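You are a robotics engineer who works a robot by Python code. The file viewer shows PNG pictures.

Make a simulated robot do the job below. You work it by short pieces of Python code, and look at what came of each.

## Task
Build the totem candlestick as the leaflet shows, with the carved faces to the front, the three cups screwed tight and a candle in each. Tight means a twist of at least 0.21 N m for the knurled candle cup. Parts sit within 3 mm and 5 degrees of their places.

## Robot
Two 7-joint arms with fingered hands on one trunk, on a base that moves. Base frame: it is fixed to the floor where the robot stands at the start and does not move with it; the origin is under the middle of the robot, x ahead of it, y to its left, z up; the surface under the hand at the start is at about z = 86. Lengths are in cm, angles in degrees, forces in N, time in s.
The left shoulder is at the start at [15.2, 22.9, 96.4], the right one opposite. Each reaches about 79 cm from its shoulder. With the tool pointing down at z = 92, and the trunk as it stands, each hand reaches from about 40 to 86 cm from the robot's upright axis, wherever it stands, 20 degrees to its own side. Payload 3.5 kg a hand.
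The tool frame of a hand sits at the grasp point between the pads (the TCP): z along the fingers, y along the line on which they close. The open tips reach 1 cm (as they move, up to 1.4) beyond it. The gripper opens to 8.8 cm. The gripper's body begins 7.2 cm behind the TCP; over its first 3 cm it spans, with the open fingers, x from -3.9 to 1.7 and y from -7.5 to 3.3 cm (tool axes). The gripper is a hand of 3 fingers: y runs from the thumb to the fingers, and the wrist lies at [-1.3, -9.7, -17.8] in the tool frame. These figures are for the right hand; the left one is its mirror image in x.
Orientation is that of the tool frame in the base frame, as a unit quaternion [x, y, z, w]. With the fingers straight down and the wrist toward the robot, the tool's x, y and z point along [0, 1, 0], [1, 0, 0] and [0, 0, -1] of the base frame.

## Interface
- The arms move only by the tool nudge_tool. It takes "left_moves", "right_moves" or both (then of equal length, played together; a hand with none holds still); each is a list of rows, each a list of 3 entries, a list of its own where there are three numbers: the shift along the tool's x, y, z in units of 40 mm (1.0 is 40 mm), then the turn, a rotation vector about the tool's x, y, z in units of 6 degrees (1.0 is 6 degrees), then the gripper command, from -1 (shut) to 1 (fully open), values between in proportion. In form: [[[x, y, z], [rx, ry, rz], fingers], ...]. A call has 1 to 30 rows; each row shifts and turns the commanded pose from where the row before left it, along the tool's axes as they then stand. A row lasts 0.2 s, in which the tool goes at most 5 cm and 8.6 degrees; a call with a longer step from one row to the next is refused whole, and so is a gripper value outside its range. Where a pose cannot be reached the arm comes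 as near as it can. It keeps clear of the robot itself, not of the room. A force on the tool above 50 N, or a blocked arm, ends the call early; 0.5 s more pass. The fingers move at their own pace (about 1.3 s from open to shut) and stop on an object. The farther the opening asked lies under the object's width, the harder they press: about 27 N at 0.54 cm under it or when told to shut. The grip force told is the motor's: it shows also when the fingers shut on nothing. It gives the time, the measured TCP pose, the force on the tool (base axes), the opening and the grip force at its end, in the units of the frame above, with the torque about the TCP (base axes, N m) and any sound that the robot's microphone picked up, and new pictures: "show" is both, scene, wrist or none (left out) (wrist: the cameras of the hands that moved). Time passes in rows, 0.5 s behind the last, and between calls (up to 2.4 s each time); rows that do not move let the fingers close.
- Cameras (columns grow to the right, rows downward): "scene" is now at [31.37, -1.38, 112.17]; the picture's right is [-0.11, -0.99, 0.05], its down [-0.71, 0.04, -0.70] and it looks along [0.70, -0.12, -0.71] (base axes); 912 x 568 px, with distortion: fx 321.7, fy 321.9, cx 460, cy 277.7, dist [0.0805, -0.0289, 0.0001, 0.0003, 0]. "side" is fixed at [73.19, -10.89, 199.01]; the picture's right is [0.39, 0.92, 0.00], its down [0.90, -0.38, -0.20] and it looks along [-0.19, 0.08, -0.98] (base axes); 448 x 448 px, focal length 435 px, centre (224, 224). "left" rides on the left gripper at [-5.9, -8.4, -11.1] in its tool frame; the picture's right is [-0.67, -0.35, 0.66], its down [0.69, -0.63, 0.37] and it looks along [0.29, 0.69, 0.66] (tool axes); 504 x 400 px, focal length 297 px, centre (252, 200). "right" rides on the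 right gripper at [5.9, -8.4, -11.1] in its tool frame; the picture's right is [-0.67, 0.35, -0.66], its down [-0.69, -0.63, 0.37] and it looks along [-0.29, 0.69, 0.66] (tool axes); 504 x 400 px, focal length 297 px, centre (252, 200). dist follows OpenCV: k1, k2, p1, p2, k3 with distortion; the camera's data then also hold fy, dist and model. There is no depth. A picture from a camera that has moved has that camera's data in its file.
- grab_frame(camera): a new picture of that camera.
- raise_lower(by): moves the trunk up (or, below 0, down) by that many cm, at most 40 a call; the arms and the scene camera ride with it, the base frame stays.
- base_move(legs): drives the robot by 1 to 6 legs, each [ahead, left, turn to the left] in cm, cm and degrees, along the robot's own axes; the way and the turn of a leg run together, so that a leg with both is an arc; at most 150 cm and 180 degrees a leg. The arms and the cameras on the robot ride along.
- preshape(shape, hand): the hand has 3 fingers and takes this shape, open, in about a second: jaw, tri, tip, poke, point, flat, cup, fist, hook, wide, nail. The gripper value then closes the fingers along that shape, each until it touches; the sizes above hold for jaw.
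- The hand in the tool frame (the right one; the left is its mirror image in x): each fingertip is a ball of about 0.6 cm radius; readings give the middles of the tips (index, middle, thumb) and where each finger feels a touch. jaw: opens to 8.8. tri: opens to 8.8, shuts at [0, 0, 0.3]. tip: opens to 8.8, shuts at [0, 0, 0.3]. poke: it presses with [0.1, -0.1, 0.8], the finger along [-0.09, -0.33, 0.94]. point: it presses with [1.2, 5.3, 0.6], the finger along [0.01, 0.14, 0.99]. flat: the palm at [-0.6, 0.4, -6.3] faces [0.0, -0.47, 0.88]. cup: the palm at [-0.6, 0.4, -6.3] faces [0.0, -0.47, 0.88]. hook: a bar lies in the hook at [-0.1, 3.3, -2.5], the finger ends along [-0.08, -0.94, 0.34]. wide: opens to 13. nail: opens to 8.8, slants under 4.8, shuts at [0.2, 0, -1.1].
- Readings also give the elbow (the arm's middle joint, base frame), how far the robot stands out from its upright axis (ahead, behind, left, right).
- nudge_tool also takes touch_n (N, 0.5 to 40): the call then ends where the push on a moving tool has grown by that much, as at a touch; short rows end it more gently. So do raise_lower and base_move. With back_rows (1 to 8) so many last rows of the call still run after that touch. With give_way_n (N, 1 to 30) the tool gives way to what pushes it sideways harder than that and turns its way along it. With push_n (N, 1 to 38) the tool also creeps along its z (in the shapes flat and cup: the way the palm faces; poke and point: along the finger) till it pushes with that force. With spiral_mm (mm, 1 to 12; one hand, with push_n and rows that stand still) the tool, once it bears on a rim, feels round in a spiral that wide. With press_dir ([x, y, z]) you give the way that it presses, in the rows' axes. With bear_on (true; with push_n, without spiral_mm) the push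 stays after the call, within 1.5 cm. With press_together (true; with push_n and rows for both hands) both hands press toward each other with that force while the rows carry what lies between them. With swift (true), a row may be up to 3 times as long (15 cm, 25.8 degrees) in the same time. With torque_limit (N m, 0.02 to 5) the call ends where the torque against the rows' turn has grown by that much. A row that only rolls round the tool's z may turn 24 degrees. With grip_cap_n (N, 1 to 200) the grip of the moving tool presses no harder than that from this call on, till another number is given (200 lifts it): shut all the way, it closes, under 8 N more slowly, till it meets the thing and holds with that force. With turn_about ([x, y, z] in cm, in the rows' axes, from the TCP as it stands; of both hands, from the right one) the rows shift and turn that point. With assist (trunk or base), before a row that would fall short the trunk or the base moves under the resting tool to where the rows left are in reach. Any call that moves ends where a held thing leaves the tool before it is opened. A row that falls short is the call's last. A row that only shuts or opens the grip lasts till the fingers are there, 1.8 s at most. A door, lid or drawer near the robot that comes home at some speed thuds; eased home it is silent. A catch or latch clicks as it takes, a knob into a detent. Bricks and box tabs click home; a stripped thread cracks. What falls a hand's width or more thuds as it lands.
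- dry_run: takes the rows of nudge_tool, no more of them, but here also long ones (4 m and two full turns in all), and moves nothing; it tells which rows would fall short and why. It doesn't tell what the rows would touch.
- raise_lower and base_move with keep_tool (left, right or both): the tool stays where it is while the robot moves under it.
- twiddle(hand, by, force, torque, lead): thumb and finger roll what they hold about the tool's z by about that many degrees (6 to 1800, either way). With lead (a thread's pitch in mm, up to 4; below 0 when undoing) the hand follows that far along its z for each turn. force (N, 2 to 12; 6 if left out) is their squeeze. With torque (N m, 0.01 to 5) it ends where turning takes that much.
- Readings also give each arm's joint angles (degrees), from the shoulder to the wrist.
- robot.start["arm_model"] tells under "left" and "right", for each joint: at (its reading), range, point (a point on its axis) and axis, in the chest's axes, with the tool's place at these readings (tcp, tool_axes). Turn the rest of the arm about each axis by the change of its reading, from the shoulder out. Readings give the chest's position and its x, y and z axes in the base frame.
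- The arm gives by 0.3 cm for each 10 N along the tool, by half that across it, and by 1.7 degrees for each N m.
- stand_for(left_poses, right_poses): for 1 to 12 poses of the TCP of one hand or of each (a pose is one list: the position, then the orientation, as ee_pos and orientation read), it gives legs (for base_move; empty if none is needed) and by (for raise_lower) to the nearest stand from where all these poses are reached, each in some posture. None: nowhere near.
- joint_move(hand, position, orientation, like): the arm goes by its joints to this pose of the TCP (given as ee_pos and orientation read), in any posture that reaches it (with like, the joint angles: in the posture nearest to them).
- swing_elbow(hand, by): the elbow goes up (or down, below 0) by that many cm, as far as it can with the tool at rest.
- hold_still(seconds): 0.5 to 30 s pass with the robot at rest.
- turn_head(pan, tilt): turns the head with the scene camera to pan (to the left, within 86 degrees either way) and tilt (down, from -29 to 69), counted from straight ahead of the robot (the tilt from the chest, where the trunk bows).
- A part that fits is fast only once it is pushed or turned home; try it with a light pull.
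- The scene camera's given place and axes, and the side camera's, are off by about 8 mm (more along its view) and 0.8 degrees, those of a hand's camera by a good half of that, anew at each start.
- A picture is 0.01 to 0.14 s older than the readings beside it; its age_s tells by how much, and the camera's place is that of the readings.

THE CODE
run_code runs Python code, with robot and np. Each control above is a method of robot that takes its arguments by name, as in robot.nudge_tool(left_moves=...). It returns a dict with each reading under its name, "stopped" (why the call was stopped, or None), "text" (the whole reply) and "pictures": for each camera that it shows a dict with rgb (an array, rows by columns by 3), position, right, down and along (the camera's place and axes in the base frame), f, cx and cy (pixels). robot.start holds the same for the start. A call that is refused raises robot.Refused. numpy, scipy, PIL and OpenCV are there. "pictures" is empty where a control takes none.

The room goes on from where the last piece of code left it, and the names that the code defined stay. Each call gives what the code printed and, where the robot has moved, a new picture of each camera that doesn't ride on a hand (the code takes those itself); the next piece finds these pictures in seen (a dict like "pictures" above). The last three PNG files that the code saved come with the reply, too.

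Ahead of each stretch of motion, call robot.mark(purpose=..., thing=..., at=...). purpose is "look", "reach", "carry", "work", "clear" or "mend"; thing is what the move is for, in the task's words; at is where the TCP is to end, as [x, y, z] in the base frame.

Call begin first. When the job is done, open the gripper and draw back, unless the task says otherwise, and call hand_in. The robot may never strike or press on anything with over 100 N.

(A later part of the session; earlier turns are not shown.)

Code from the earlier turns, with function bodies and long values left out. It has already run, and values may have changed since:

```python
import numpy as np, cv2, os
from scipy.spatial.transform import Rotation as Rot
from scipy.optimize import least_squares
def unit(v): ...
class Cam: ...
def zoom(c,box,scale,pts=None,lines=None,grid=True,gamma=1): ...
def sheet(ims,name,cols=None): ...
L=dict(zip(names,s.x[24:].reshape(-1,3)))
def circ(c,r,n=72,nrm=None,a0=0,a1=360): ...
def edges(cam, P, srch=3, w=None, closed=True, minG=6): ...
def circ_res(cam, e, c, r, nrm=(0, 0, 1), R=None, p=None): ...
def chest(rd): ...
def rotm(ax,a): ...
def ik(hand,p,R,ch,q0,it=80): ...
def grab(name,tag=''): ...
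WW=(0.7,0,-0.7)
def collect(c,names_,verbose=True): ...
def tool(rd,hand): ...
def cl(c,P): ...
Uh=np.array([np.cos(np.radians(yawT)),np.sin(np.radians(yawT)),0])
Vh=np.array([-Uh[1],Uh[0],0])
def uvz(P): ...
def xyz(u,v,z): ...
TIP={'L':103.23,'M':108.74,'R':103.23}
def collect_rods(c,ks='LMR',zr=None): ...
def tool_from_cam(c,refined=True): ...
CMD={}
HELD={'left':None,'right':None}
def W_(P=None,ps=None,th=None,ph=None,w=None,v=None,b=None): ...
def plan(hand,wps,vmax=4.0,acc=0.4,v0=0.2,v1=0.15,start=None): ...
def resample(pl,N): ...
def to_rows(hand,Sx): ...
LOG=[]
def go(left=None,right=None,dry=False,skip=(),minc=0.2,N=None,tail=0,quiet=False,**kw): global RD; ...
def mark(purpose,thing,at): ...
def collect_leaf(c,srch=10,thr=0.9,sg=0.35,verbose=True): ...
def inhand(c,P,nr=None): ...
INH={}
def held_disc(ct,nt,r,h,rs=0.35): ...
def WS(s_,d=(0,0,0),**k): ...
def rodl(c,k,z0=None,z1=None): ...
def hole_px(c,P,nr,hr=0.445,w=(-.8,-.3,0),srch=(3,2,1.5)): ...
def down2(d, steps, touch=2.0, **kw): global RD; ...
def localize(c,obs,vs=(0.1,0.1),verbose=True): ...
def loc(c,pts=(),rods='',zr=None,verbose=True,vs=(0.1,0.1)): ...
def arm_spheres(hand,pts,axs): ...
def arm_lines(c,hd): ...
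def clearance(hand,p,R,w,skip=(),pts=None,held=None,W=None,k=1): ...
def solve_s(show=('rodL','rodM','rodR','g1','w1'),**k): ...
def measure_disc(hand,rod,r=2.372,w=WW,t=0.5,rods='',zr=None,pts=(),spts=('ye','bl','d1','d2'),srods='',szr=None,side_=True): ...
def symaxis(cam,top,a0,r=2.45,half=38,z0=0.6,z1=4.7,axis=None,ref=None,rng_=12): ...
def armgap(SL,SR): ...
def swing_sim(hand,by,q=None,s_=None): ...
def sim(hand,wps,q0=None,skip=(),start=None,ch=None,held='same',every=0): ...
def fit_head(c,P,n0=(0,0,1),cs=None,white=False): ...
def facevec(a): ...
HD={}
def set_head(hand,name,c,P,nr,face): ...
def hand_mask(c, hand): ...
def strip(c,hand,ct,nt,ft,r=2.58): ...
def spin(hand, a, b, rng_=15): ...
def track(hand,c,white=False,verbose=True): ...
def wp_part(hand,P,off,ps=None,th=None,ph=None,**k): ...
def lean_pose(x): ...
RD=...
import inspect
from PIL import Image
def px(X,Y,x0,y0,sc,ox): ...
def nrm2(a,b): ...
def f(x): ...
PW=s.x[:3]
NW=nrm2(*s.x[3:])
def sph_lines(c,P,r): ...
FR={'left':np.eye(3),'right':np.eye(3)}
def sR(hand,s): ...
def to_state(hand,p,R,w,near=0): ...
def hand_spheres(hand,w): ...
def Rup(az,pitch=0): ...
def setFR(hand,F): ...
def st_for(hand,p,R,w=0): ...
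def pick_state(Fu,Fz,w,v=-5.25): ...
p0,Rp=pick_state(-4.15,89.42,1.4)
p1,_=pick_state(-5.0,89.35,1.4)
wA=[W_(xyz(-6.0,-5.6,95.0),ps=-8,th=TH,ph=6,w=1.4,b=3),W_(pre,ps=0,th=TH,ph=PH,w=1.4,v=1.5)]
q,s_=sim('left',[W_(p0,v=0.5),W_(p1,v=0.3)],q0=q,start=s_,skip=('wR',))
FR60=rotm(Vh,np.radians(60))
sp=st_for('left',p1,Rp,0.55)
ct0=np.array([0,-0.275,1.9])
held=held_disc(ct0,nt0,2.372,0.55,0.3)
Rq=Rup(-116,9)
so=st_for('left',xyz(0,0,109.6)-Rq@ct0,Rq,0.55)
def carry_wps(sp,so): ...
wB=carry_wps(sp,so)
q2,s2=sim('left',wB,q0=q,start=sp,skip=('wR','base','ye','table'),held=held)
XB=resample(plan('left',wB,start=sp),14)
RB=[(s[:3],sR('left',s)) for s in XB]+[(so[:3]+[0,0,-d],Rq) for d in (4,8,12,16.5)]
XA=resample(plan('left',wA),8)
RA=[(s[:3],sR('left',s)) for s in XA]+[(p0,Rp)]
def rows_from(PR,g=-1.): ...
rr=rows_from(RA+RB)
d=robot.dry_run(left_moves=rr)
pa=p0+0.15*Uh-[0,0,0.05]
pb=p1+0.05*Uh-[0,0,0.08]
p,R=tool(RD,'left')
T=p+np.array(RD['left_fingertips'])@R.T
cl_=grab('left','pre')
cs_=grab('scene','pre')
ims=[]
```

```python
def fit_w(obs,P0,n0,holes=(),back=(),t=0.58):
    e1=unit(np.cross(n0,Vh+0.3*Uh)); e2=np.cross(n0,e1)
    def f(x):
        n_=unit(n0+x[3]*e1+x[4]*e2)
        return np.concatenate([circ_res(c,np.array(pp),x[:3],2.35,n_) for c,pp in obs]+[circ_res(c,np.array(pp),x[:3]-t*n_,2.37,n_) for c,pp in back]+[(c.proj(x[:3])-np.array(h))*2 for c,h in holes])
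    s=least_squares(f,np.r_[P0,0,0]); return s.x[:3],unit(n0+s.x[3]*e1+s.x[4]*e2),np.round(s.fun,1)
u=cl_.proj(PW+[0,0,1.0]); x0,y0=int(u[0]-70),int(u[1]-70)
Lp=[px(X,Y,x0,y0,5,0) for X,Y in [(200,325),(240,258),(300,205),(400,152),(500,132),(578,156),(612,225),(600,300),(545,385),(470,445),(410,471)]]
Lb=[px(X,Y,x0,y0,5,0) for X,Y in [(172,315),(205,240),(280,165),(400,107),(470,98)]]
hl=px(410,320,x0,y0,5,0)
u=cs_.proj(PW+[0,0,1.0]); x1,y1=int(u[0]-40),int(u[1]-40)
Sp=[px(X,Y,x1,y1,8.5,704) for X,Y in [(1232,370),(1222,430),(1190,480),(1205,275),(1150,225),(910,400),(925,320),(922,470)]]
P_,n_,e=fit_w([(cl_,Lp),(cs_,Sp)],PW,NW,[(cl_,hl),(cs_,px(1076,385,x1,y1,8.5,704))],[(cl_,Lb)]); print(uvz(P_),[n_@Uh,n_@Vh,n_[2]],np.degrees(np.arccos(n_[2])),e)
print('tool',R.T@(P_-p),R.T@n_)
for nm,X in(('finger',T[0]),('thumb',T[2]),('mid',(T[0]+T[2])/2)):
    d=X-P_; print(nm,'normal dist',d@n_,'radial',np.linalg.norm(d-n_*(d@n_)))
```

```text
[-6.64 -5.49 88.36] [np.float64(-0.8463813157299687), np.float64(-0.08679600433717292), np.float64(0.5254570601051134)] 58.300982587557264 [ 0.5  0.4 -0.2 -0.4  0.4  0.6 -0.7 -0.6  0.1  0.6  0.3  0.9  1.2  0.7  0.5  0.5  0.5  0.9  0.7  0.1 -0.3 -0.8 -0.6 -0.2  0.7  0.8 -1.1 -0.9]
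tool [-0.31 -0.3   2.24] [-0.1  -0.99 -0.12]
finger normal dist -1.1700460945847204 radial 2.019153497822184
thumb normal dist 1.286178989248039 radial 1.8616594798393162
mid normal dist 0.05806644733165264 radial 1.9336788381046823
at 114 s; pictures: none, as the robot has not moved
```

```python
print(CMD['left'])
s0=CMD['left'].copy(); d=-0.6*Uh-0.3*Vh+np.array([0,0,0.03])
Sx=np.array([s0+np.r_[d*f_,0,0,0,0] for f_ in (0,0.4,0.8,1.0,1.0)]); rows=to_rows('left',Sx)+[[[0,0,0],[0,0,0],-1.0]]
RD=robot.nudge_tool(left_moves=rows,grip_cap_n=10); LOG.append(RD['text']); CMD['left']=Sx[-1].copy(); CMD['left'][6]=0
print(RD['stopped'],RD['left_gripper_width'],RD['left_gripper_force'],RD['left_wrist_force'],RD['left_fingertips'],RD.get('left_touch'))
p,R=tool(RD,'left'); T=p+np.array(RD['left_fingertips'])@R.T; print(uvz(T[0]),uvz(T[2]))
cl_=grab('left','pre'); cs_=grab('scene','pre')
ims=[zoom(cl_,(200,190,340,330),5,lines=sph_lines(cl_,T[[0,2]],[0.6,0.68]),gamma=0.7),zoom(cs_,(420,445,500,525),8.5,gamma=0.7)]
sheet(ims,'b.png')
```

```text
[44.58 -5.15 90.25 -0.1   3.23 24.72  1.4 ]
None 0.19 10.0 [0.3, 1.2, -0.5] [[-0.1, 0.53, 0.28], [0.78, -0.31, -4.39], [0.0, -0.61, 0.25]] [[-0.1, 0.28, 0.31], None, [-0.06, -0.18, 0.35]]
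[-5.84 -5.52 89.52] [-6.86 -5.42 90.02]
at 116 s; pictures: scene, side, b.png
```

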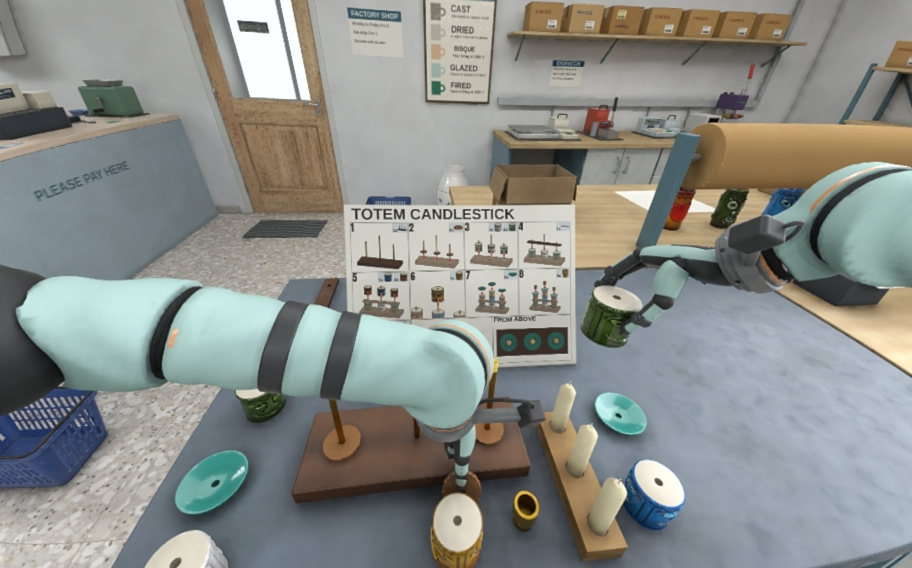

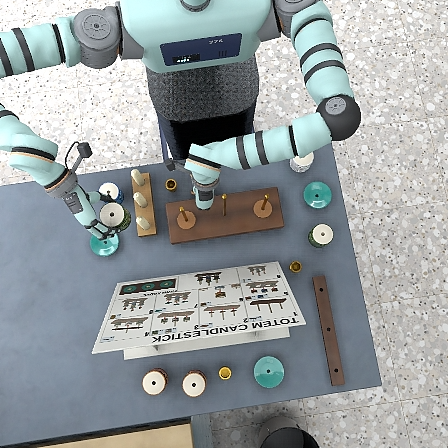

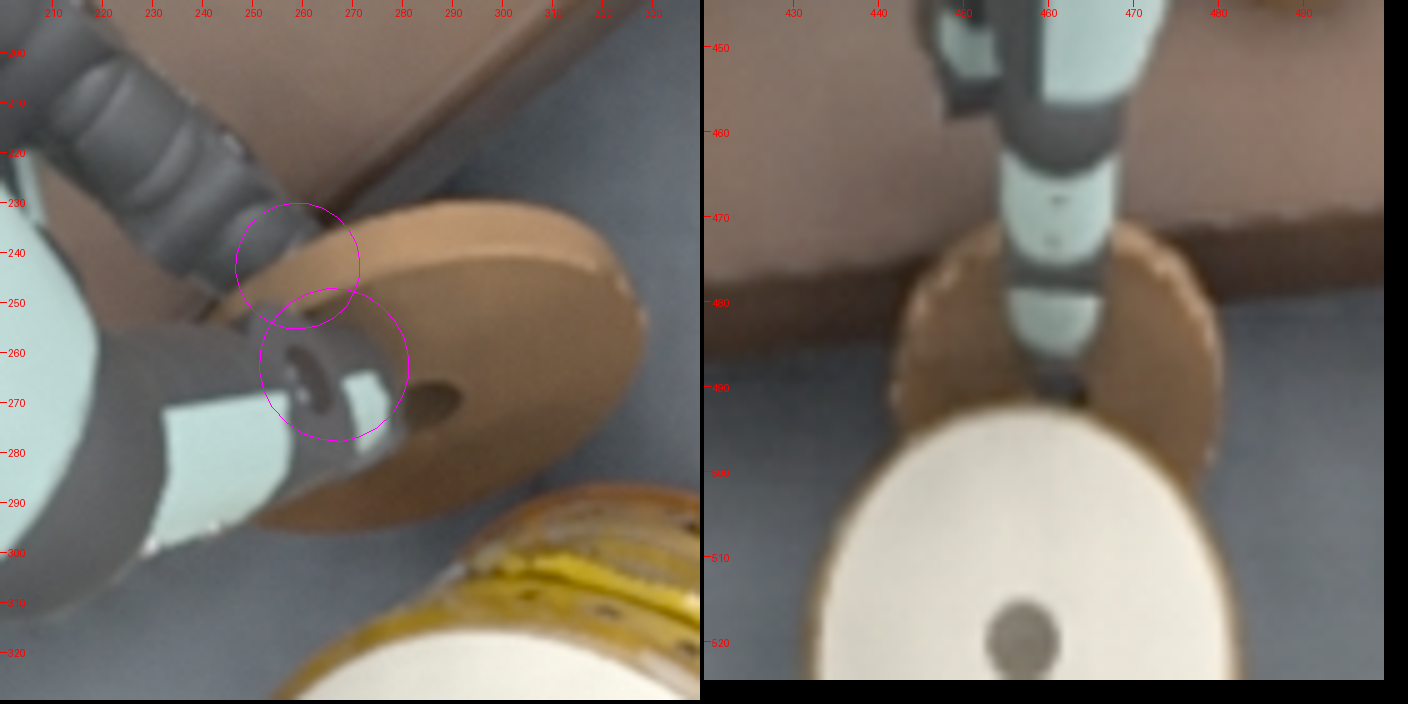

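```python
def fit_w_auto(cs,P,n,t=0.55,r=2.36,srch=(6,3,2),w=WW):
    # silhouette fit of a flat ring: for each rim point use whichever of the two rims forms the outline
    P=np.array(P,float); n=unit(n)
    for sr in srch:
        EE=[]
        for c in cs:
            C0=circ(P,r,90,n); vis=((c.p-C0)*(C0-P)).sum(1)>0; top=(c.p-P)@n>0
            for sel,off in((vis,t if top else 0),(~vis,0 if top else t)):
                e=edges(c,circ(P-off*n,r,90,n),sr,w,minG=2.5)
                if len(e)==0: continue
                uv=c.proj(circ(P-off*n,r,90,n)); k=np.linalg.norm(e[:,None]-uv[None],axis=2).argmin(1); e=e[sel[k]]
                if len(e): EE.append((c,e,off))
        e1=unit(np.cross(n,[0.3,0.5,0.2])); e2=np.cross(n,e1)
        def f(x):
            n_=unit(n+x[3]*e1+x[4]*e2); return np.concatenate([circ_res(c,e,x[:3]-off*n_,r,n_) for c,e,off in EE])
        s=least_squares(f,np.r_[P,0,0],loss='cauchy',f_scale=0.3); P=s.x[:3]; n=unit(n+s.x[3]*e1+s.x[4]*e2)
    return P,n,round(float(np.median(np.abs(s.fun))),2),int((np.abs(s.fun)<0.5).sum())
Lp=[px(X,Y,200,190,5,0) for X,Y in [(330,290),(420,262),(520,254),(600,270),(645,325),(620,390),(550,460),(450,515),(350,534),(270,527)]]
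Lb=[px(X,Y,200,190,5,0) for X,Y in [(230,300),(300,246),(400,208),(490,200),(570,215)]]
Sp=[px(X,Y,420,445,8.5,704) for X,Y in [(1222,370),(1215,440),(1205,300),(1165,258),(893,370),(905,430),(915,300),(950,262)]]
P_,n_,e=fit_w([(cl_,Lp),(cs_,Sp)],PW,NW,[(cl_,px(422,404,200,190,5,0))],[(cl_,Lb)]); print(uvz(P_),np.degrees(np.arccos(n_[2])),e)
INH['left']=(R.T@(P_-p),R.T@n_); print(INH['left']); HELD['left']=held_disc(*INH['left'],2.372,0.55,0.3)
mark('carry','washer',so[:3])
s0=CMD['left'].copy()
go(left=[W_(s0[:3]+[0,0,1.2],v=0.6,b=0.5),W_(s0[:3]+[0,0,4.5]-0.3*Uh,v=1.2)],skip=('base','table','ye'))
cl_=grab('left','lift'); cs_=grab('scene','lift'); p,R=tool(RD,'left')
P_,n_,e,n=fit_w_auto([cl_],p+R@INH['left'][0],R@INH['left'][1]); print(R.T@(P_-p),R.T@n_,e,n)
sheet([zoom(cl_,(200,190,340,330),5,lines=[cl(cl_,circ(P_,2.36,nrm=n_)),cl(cl_,circ(P_-0.55*n_,2.36,nrm=n_))],gamma=0.7),zoom(cs_,(420,425,500,505),8.5,gamma=0.7)],'a.png')
```

```text
[-7.51 -5.44 88.9 ] 62.447441391157675 [ 0.8  0.1 -0.7 -0.8 -0.8 -1.3 -0.2  1.2  0.5 -0.6  0.1 -0.2  1.3  1.3  0.8 -0.5  1.4  1.4 -1.3 -0.1  0.2 -0.4 -0.6 -1.4  0.8]
(array([ 0.05, -0.73,  1.54]), array([ 0.11, -0.99, -0.06]))
left rows 5 clear [(2.1, 'rodM', 30, 0)] ik 0.02 q [116.  33. -88. 101. 119. -88. 120.]
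left t 117.7 uvz [-6.48 -5.36 94.59] ang [-0.08  3.15 24.81] w 0.19 gf 9.9 dev [-0.14  0.04 -0.19  0.01 -0.08  0.09] F [0.4, -0.4, -0.1] T [0.06, -0.05, 0.01] q [116.1, 33.5, -88.2, 102.5, 118.6, -87.4, 120.5]
   left_touch : [[-0.04, 0.25, 0.34], None, [-0.16, -0.21, 0.28]]
   right_touch : [[0.42, 2.88, 0.44], [-0.83, 2.8, 0.38], [0.0, -2.52, 0.19]]
   left joints allow a turn about the tool's z of : [130.0, -60.0]
[-0.09 -0.63  1.75] [ 0.11 -0.99 -0.05] 0.12 57
at 118 s; pictures: scene, side, a.png
```

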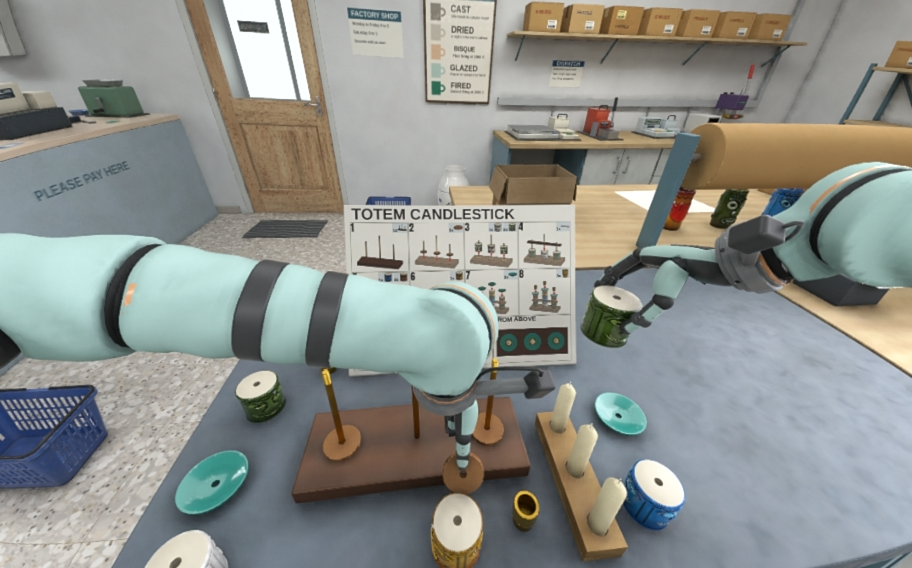

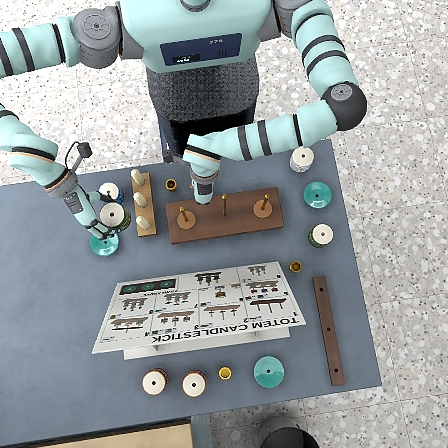

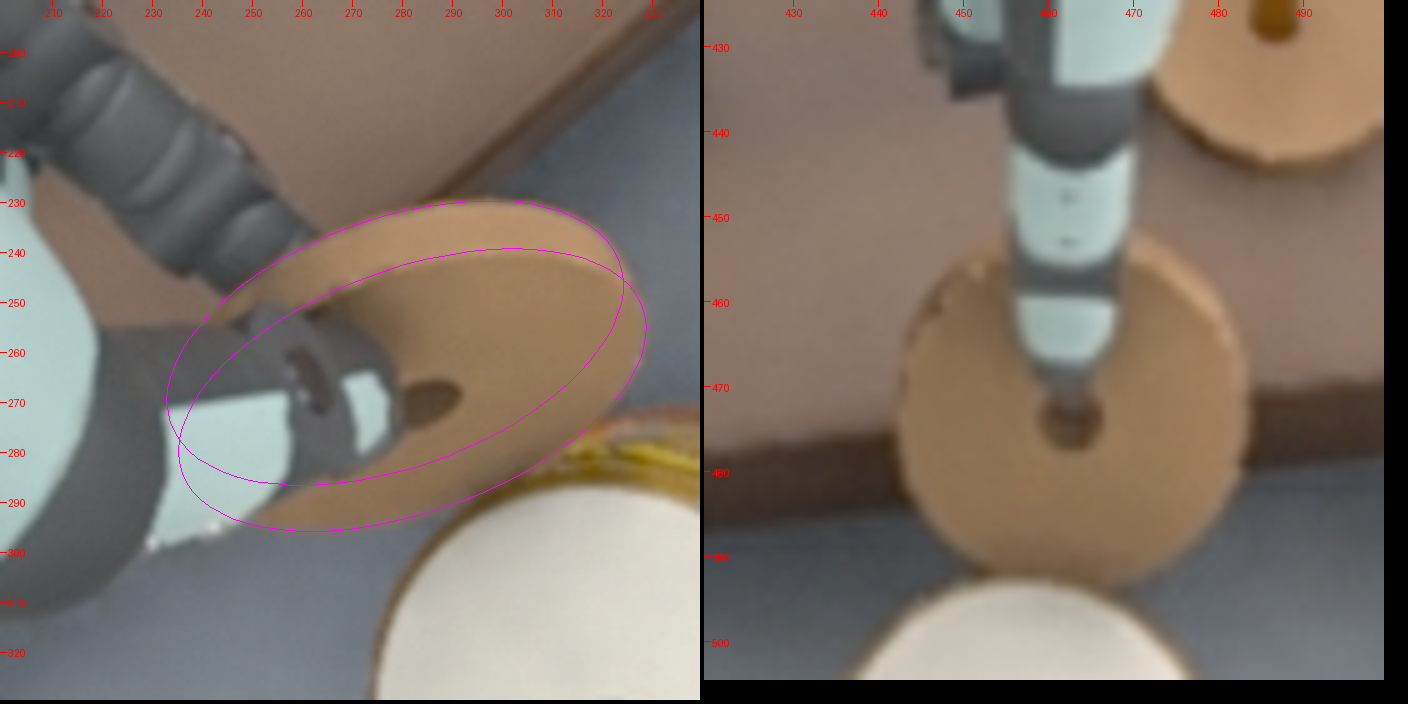

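```python
INH['left']=(np.array([-0.06,-0.6,1.75]),unit([0.11,-0.99,-0.05])); HELD['left']=held_disc(*INH['left'],2.372,0.55,0.3)
setFR('left',FR60); print(CMD['left'])
ct,nt=INH['left']
for roll in (0,3,6,-6):
    Rq=Rup(-116,7)@rotm([0,0,1],np.radians(roll)); so=st_for('left',xyz(0,0,TIP['M']+1.3)-Rq@ct,Rq,0); nw=Rq@nt
    print(roll,so[3:6],'tilt',np.degrees(np.arccos(nw[2])))
    wB=[W_(xyz(-9,-2,103),ps=2,th=25,ph=-28,v=3,b=5),W_(xyz(-3.5,2.0,114),ps=6,th=52,ph=5,v=3,b=4),WS(so,(0,0,2.5),b=1.5,v=3),WS(so,v=1)]
    q2,s2=sim('left',wB,skip=('wR','base','ye','table'))
    q3,s3=sim('left',[W_(so[:3]+[0,0,-16.5])],q0=q2,start=s2,skip=('rodM',))
```

```text
[ 43.63  -5.22  94.78  -0.11   3.12 -35.28   0.  ]
0 [ 7.05 60.65 26.74] tilt 7.543834694752112
  left 15 [(0.9, 'rodM', 10, 13), (2.9, 'rodR', 19, 0), (4.6, 'rodL', 28, 15), (4.8, 'c1', 59, 0)] ik 0.0 margin 2 j5 [  90.   48.  -50.   82.  160. -105.  154.] elbow [-12.  36. 112.]
  left 6 [(0.0, 'base', 13, 6), (0.9, 'rodL', 31, 4), (1.1, 'wL', 28, 6), (7.2, 'rodR', 58, 3)] ik 0.0 margin 4 j5 [ 71.  43. -50.  83. 142. -95. 140.] elbow [-14.  36. 102.]
3 [ 5.43 61.34 24.12] tilt 10.177447781367178
  left 14 [(0.8, 'rodM', 10, 12), (2.9, 'rodR', 19, 0), (4.6, 'rodL', 28, 14), (4.8, 'c1', 59, 0)] ik 0.0 margin 2 j5 [ 92.  51. -55.  83. 160. -99. 148.] elbow [-13.  37. 113.]
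  left 6 [(0.1, 'base', 13, 6), (0.9, 'rodL', 31, 4), (1.1, 'wL', 28, 6), (7.2, 'rodR', 58, 3)] ik 0.0 margin 4 j5 [ 74.  46. -56.  84. 143. -88. 133.] elbow [-14.  37. 104.]
6 [ 3.89 61.94 21.48] tilt 12.965663143669039
  left 14 [(0.9, 'rodM', 10, 12), (2.9, 'rodR', 19, 0), (4.7, 'rodL', 28, 14), (4.8, 'c1', 59, 0)] ik 0.0 margin 2 j5 [ 94.  53. -59.  85. 160. -93. 142.] elbow [-13.  38. 114.]
  left 6 [(0.1, 'base', 13, 6), (0.8, 'rodL', 32, 4), (1.2, 'wL', 28, 6), (7.2, 'rodR', 58, 3)] ik 0.0 margin 4 j5 [ 76.  48. -61.  86. 144. -81. 127.] elbow [-14.  38. 105.]
-6 [10.51 58.95 31.93] tilt 4.140274286086262
  left 15 [(0.9, 'rodM', 10, 13), (2.9, 'rodR', 19, 0), (4.6, 'rodL', 28, 15), (4.8, 'c1', 59, 0)] ik 0.3 margin 2 j5 [  86.   42.  -39.   78.  161. -119.  169.] elbow [-12.  34. 109.]
  left 6 [(0.1, 'base', 13, 6), (1.1, 'rodL', 31, 4), (1.1, 'wL', 27, 6), (7.3, 'rodR', 58, 3)] ik 0.0 margin 3 j7 [  66.   35.  -38.   80.  141. -112.  154.] elbow [-14.  34.  99.]
at 118 s; pictures: none, as the robot has not moved
```

```python
Rq=Rup(-116,6.5)@rotm([0,0,1],np.radians(-1)); so=st_for('left',xyz(0,0,TIP['M']+1.4)-Rq@ct,Rq,0); print(np.degrees(np.arccos((Rq@nt)[2])))
wB=[W_(xyz(-9,-2,103),ps=2,th=25,ph=-28,v=2.5,b=5),W_(xyz(-3.5,2.0,114.3),ps=6,th=52,ph=5,v=2.5,b=4),WS(so,(0,0,2.8),b=1.5,v=2.5),WS(so,v=1)]
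Sx=resample(plan('left',wB),20); d=robot.dry_run(left_moves=to_rows('left',Sx)); print(d['text'])
if 'every row is in reach' in d['text']:
    mark('carry','washer',so[:3])
    go(left=wB,skip=('wR','base','ye','table'),N=20,tail=1)
    cl_=grab('left','hover'); cs_=grab('scene','hover'); p,R=tool(RD,'left')
    P_,n_,e,n=fit_w_auto([cl_],p+R@INH['left'][0],R@INH['left'][1]); print(R.T@(P_-p),R.T@n_,e,n,uvz(P_))
    Image.fromarray(cl_.rgb).resize((1008,800),Image.LANCZOS).save('b.png')
```

```text
6.43957541486735
every row is in reach
left fingertips at the last pose, as now bent (base frame): [[52.0, -0.4, 108.6], [54.7, 4.0, 109.9], [51.9, -0.4, 109.8]]
left rows 21 clear [(0.6, 'rodM', 10, 20)] ik 0.01 q [  88.   46.  -46.   81.  159. -109.  158.]
left t 122.2 uvz [  0.69   1.57 109.26] ang [ 6.79 60.54 27.97] w 0.19 gf 10.1 dev [-0.06 -0.07 -0.19 -0.31 -0.07  0.11] F [0.8, -0.6, -0.3] T [0.0, 0.02, -0.02] q [90.5, 49.2, -51.6, 82.5, 161.4, -103.5, 153.6]
   left_touch : [[-0.14, 0.25, 0.34], None, [-0.09, -0.13, 0.3]]
   right_touch : [[0.3, 2.8, 0.28], [-0.83, 2.9, 0.34], [0.01, -2.54, 0.17]]
   left joints allow a turn about the tool's z of : [180.0, 0.0]
[ 0.08 -0.37  1.94] [ 0.1  -0.99 -0.06] 0.13 60 [ -0.25  -0.17 109.42]
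at 122 s; pictures: scene, side, b.png
```

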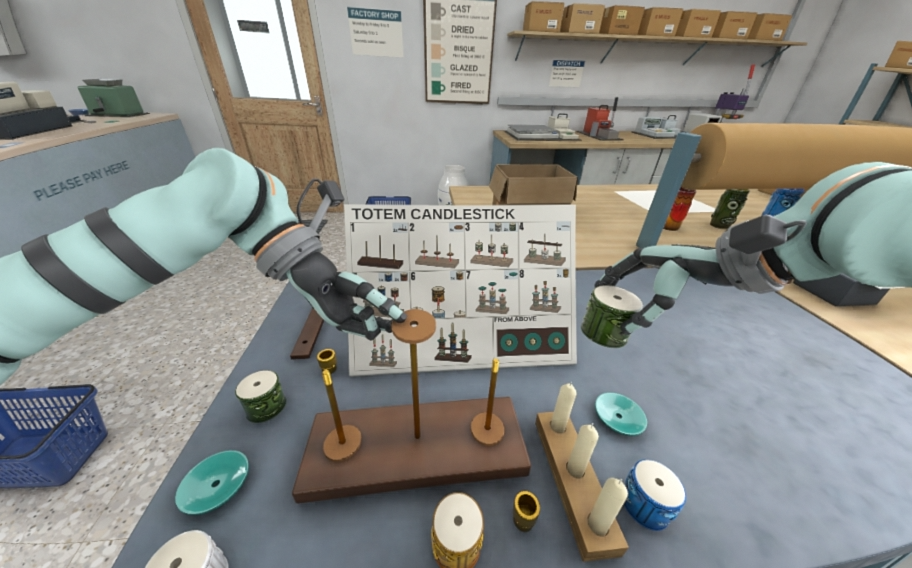

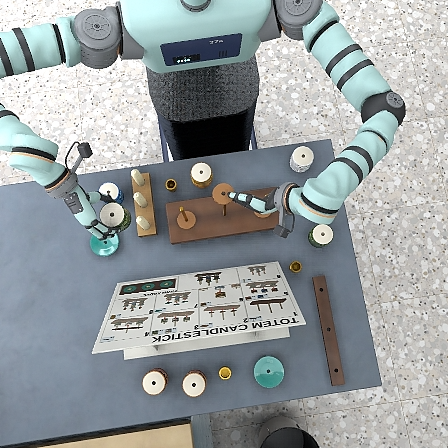

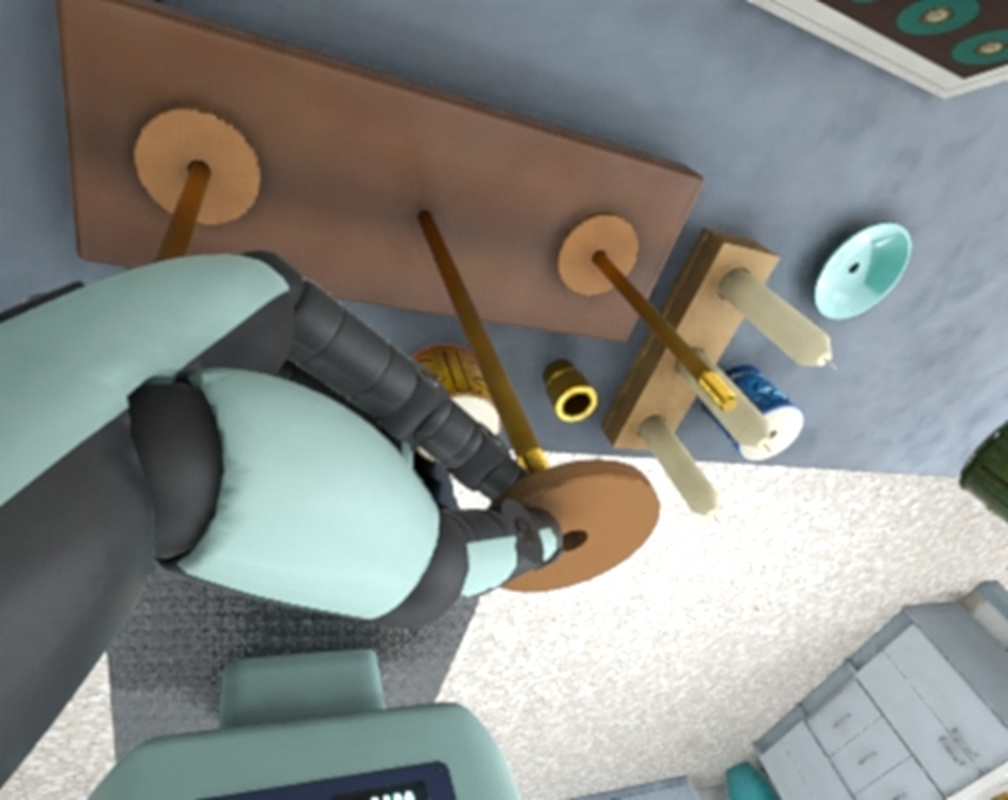

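```python
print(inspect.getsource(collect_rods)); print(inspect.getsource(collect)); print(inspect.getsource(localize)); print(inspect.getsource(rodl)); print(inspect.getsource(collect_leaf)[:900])
loc(cl_,('d2','bl'),'LMR',{'L':(90,94),'M':(90,104),'R':(90,100)}); loc(cs_,('ye','bl','d1','d2','g2'),'LMR',{'L':(90,100),'M':(90,105),'R':(90,100)})
```

```text
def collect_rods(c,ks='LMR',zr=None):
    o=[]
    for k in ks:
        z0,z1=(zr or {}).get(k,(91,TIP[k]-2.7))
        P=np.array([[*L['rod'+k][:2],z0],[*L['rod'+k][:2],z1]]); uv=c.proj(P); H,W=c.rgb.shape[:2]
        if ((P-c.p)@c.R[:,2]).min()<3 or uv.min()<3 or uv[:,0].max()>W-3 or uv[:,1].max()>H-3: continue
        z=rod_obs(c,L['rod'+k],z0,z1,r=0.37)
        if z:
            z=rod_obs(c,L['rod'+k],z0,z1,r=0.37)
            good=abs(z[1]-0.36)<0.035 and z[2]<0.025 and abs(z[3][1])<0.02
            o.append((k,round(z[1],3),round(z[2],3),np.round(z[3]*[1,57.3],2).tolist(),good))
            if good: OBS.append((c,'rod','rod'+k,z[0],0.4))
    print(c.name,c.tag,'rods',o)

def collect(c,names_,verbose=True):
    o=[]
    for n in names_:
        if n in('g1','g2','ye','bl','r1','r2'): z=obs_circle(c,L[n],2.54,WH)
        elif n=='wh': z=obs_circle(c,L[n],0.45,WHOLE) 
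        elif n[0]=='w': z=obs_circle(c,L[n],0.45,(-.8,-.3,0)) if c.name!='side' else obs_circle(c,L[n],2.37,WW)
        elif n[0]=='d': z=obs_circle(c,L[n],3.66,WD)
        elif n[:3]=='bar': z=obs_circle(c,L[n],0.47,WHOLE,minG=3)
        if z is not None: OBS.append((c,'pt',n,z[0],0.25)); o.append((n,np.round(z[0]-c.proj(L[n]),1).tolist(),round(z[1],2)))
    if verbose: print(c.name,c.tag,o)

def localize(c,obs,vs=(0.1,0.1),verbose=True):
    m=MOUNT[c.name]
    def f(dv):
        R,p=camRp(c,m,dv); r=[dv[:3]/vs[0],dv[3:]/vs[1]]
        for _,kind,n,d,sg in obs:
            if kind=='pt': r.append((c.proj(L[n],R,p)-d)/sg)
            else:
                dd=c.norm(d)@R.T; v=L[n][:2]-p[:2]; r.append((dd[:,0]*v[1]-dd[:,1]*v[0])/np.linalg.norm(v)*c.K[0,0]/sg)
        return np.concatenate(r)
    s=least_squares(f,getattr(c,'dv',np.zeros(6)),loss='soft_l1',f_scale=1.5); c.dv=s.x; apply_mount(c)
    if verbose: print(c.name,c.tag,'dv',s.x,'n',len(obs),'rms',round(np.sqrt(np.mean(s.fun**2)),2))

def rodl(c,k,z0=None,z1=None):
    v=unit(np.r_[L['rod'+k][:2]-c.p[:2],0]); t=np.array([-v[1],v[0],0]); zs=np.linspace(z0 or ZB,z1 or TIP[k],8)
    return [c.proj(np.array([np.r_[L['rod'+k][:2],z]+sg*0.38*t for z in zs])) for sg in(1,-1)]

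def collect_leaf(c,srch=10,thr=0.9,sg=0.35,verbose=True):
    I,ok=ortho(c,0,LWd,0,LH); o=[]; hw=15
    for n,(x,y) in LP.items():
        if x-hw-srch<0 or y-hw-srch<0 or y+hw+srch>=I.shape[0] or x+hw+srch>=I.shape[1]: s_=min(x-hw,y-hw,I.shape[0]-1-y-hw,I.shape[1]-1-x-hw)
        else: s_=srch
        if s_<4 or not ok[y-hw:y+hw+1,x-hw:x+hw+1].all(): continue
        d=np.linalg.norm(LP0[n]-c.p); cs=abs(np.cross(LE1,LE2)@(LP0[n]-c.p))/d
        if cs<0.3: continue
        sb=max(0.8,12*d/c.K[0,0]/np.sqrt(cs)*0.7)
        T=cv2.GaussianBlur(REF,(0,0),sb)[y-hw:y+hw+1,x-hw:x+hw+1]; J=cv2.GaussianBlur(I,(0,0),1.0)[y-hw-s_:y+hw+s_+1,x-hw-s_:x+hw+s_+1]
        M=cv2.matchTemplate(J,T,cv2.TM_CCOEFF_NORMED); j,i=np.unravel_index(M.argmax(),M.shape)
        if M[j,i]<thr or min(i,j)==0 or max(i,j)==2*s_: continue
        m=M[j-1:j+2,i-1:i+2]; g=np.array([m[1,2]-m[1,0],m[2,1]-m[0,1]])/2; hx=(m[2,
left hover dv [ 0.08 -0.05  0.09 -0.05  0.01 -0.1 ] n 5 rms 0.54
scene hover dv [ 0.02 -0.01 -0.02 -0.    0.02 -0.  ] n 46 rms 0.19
at 122 s; pictures: none, as the robot has not moved
```

```python
p,R=tool_from_cam(cl_); P0=p+R@INH['left'][0]; n0=R@INH['left'][1]
Pa,na,e,n=fit_w_auto([cl_],P0,n0); print('wrist',uvz(Pa),na,e,n)
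Pb,nb,e,n=fit_w_auto([cl_,cs_],P0,n0); print('both',uvz(Pb),nb,e,n,inhand(cl_,Pb,nb))
h1=hole_px(cl_,Pb,nb); h2=hole_px(cs_,Pb,nb,w=(0.3,-0.3,-0.8)); print(h1,h2,cl_.proj(Pb),cs_.proj(Pb))
print('off',uvz(Pb-0.55*nb)-uvz(L['rodM']))
cd=grab('side','hover')
ims=[]
for k,m in((cl_,60),(cs_,32),(cd,16)):
    u=k.proj(Pb); ims.append(zoom(k,(u[0]-m,u[1]-m,u[0]+m,u[1]+m),320/m,lines=[cl(k,circ(Pb,2.36,nrm=nb)),cl(k,circ(Pb-0.55*nb,2.36,nrm=nb)),cl(k,circ(Pb,0.445,nrm=nb))]+rodl(k,'M',TIP['M']-8),gamma=0.7))
sheet(ims,'c.png')
```

```text
wrist [ -0.17  -0.18 109.52] [-0.09  0.01  1.  ] 0.13 60
both [ -0.18  -0.21 109.5 ] [-0.09  0.01  1.  ] 0.24 114 (array([-0.03, -0.34,  1.82]), array([ 0.09, -0.99, -0.06]))
(array([285.23, 269.94]), np.float64(0.42131939548191477), np.float64(0.12618263779261774), 37) (array([413.54, 323.29]), np.float64(0.453838401818154), np.float64(0.03120885722991504), 28) [284.48 269.99] [413.4  323.14]
off [-0.14 -0.2  19.45]
at 122 s; pictures: c.png
```

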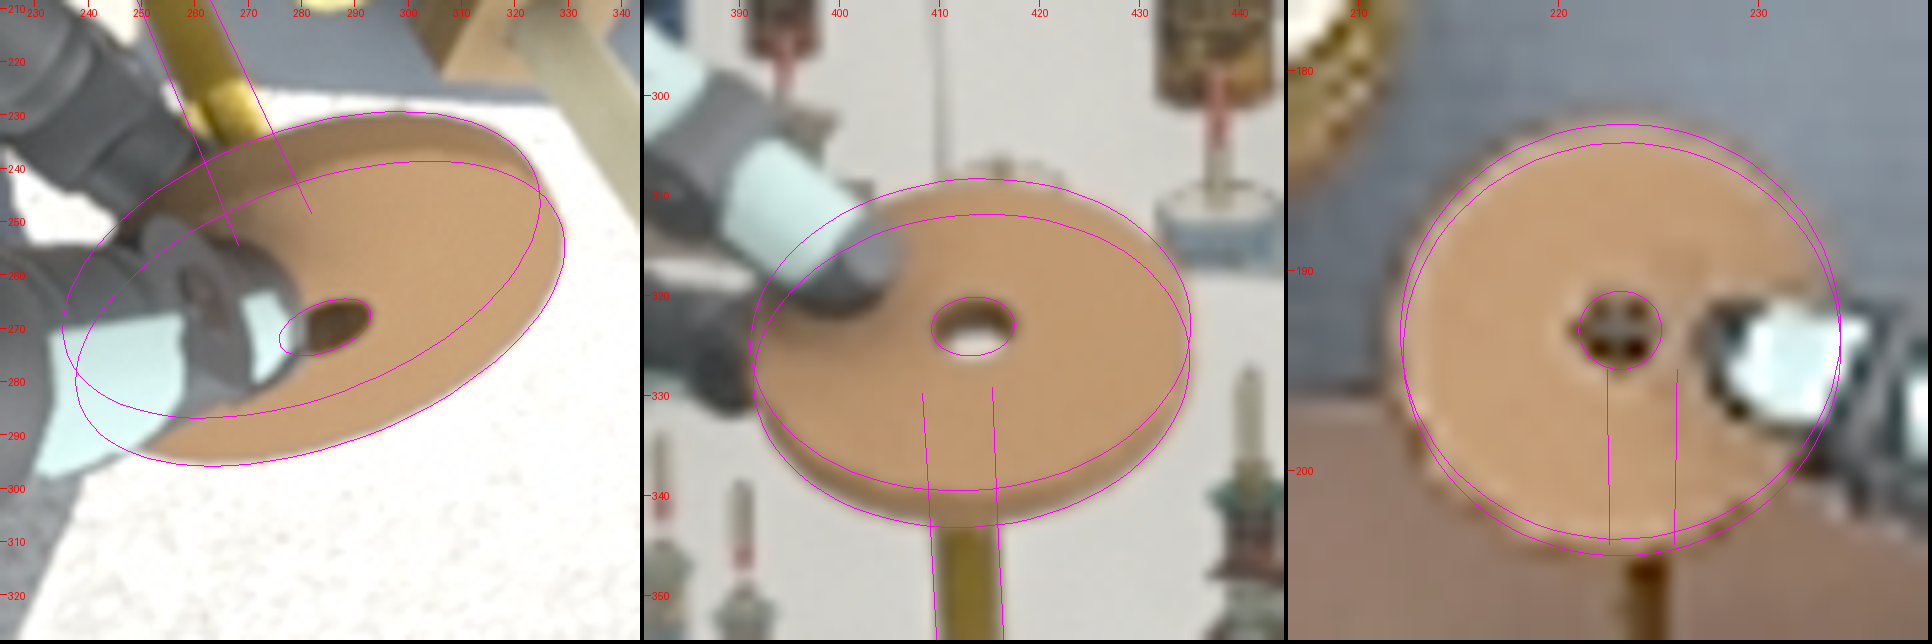

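```python
INH['left']=inhand(cl_,Pb,nb); d=0.14*Uh+0.17*Vh
mark('carry','washer',CMD['left'][:3]+[0,0,-16])
down2({'left':(d[0],d[1],-1.9)},[0.1,0.15,0.15,0.2,0.25,0.3,0.35,0.4],touch=2.0)
def meas_w():
    global cl_,cs_,Pb,nb
    cl_=grab('left','hover'); cs_=grab('scene','hover'); loc(cl_,('d2','bl'),'LMR',{'L':(90,94),'M':(90,102),'R':(90,100)}); loc(cs_,('ye','bl','d1','d2','g2'),'LMR',{'L':(90,100),'M':(90,103),'R':(90,100)})
    p,R=tool_from_cam(cl_); Pb,nb,e,n=fit_w_auto([cl_,cs_],p+R@INH['left'][0],R@INH['left'][1]); print(uvz(Pb),nb,e,n,inhand(cl_,Pb,nb),'off',uvz(Pb-0.55*nb)-uvz(L['rodM']))
    ims=[]
    for k,m in((cl_,60),(cs_,32)):
        u=k.proj(Pb); ims.append(zoom(k,(u[0]-m,u[1]-m,u[0]+m,u[1]+m),320/m,lines=[cl(k,circ(Pb,2.36,nrm=nb))]+rodl(k,'M',TIP['M']-8),gamma=0.7))
    sheet(ims,'a.png')
meas_w()
```

```text
t 124.2 stop: None
left z 107.31 dev [-0.16  0.03 -0.24 -0.31  0.07  0.12] F [0.4, 0.3, 0.6] T [-0.02, 0.02, -0.04] w 0.21 gf 9.8
   left_touch : [[-0.11, 0.28, 0.34], None, [-0.01, -0.19, 0.32]]
   right_touch : [[0.42, 2.78, 0.33], [-0.77, 2.81, 0.38], [-0.05, -2.56, 0.22]]
left hover dv [ 0.03 -0.04  0.14 -0.06  0.04 -0.13] n 5 rms 0.7
scene hover dv [ 0.01 -0.01 -0.01  0.01  0.02 -0.  ] n 47 rms 0.22
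[ -0.12   0.01 107.63] [-0.08  0.01  1.  ] 0.24 108 (array([-0.06, -0.34,  1.81]), array([ 0.08, -0.99, -0.06])) off [-0.08  0.02 17.59]
at 124 s; pictures: scene, side, a.png
```

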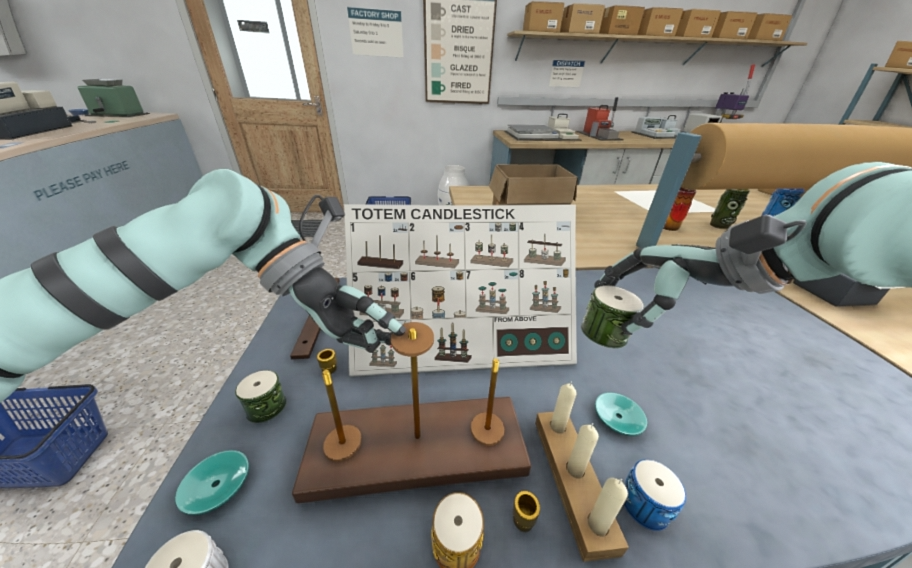

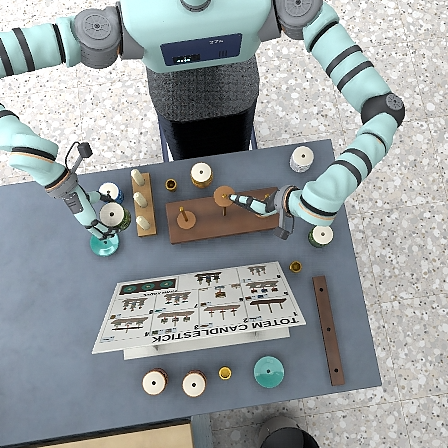

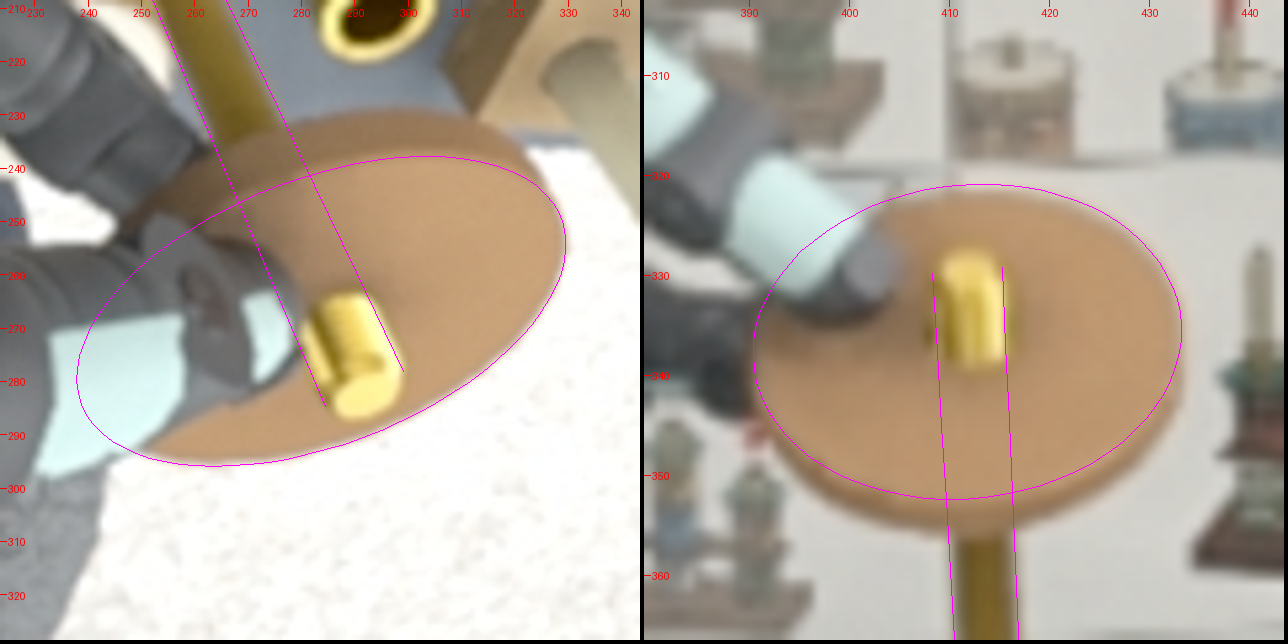

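```python
s0=CMD['left'].copy(); R=sR('left',s0)
q=np.array(RD['left_joint angles'])
for z in (94,93.3,92.8,92.3):
    p=np.r_[s0[:2],z]; q,e,pts=ik('left',p,R,chest(RD),q,it=100)
    print(z,[clearance('left',p,R,w,('rodM',),pts,None,k=3) for w in (0.3,1.4)],clearance('left',p-2*R[:,2],R,1.4,('rodM',),pts,None,k=3))
print(HD['right'].keys(),HD['right']['ct'],HD['right']['nt'])
cr=grab('right','wait'); track('right',cr)
```

```text
94 [[(1.1, 'rodL', 31), (2.0, 'base', 26), (2.0, 'wL', 27)], [(1.1, 'rodL', 31), (2.0, 'base', 26), (2.0, 'wL', 27)]] [(1.8, 'rodL', 27), (1.8, 'wL', 26), (2.2, 'base', 26)]
93.3 [[(1.1, 'rodL', 31), (1.3, 'base', 26), (1.4, 'wL', 27)], [(1.1, 'rodL', 31), (1.3, 'base', 26), (1.4, 'wL', 27)]] [(1.2, 'wL', 26), (1.5, 'base', 26), (1.8, 'rodL', 27)]
92.8 [[(0.8, 'base', 26), (1.0, 'wL', 28), (1.1, 'rodL', 31)], [(0.8, 'base', 26), (1.0, 'wL', 28), (1.1, 'rodL', 31)]] [(0.8, 'wL', 26), (1.0, 'base', 26), (1.8, 'rodL', 27)]
92.3 [[(0.3, 'base', 26), (0.6, 'wL', 28), (1.1, 'rodL', 31)], [(0.3, 'base', 26), (0.6, 'wL', 28), (1.1, 'rodL', 31)]] [(0.4, 'wL', 26), (0.5, 'base', 26), (1.8, 'rodL', 27)]
dict_keys(['name', 'ct', 'nt', 'ft', 'ref', 'bias', 'ct0', 'nt0', 'ft0']) [ 0.87  0.08 -1.62] [ 0.48 -0.   -0.88]
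right g1 top [  1.07 -24.15 111.07] tilt uv [ 0.64 -2.53] fit 0.12 87 slip [-0.21 -0.07 -0.1 ] spin (np.float64(2.25), 0.44, 12598) face 23.8
at 124 s; pictures: none, as the robot has not moved
```

```python
s0=CMD['left'].copy(); dz=93.0-s0[2]; print(dz)
mark('carry','washer',np.r_[s0[:2],93.0])
down2({'left':(0.05*Uh[0],0.05*Uh[1],dz)},[0.5,1,1.5,2,2,2,2,2,1.2,0.6],touch=5.0)
cl_=grab('left','low'); cs_=grab('scene','low')
sheet([zoom(cl_,(150,130,400,380),2.8,gamma=0.7),zoom(cs_,(300,340,480,480),5,gamma=0.7)],'b.png')
```

```text
-14.549070445009534
t 130.4 stop: None
left z 92.77 dev [-0.16 -0.1  -0.23 -0.31 -0.07  0.11] F [0.5, 0.5, -0.3] T [-0.02, -0.01, -0.02] w 0.21 gf 10.0
   left_touch : [[-0.09, 0.34, 0.25], None, [-0.13, -0.17, 0.28]]
   right_touch : [[0.36, 2.86, 0.38], [-0.85, 2.84, 0.31], [-0.12, -2.47, 0.13]]
at 130 s; pictures: scene, side, b.png
```

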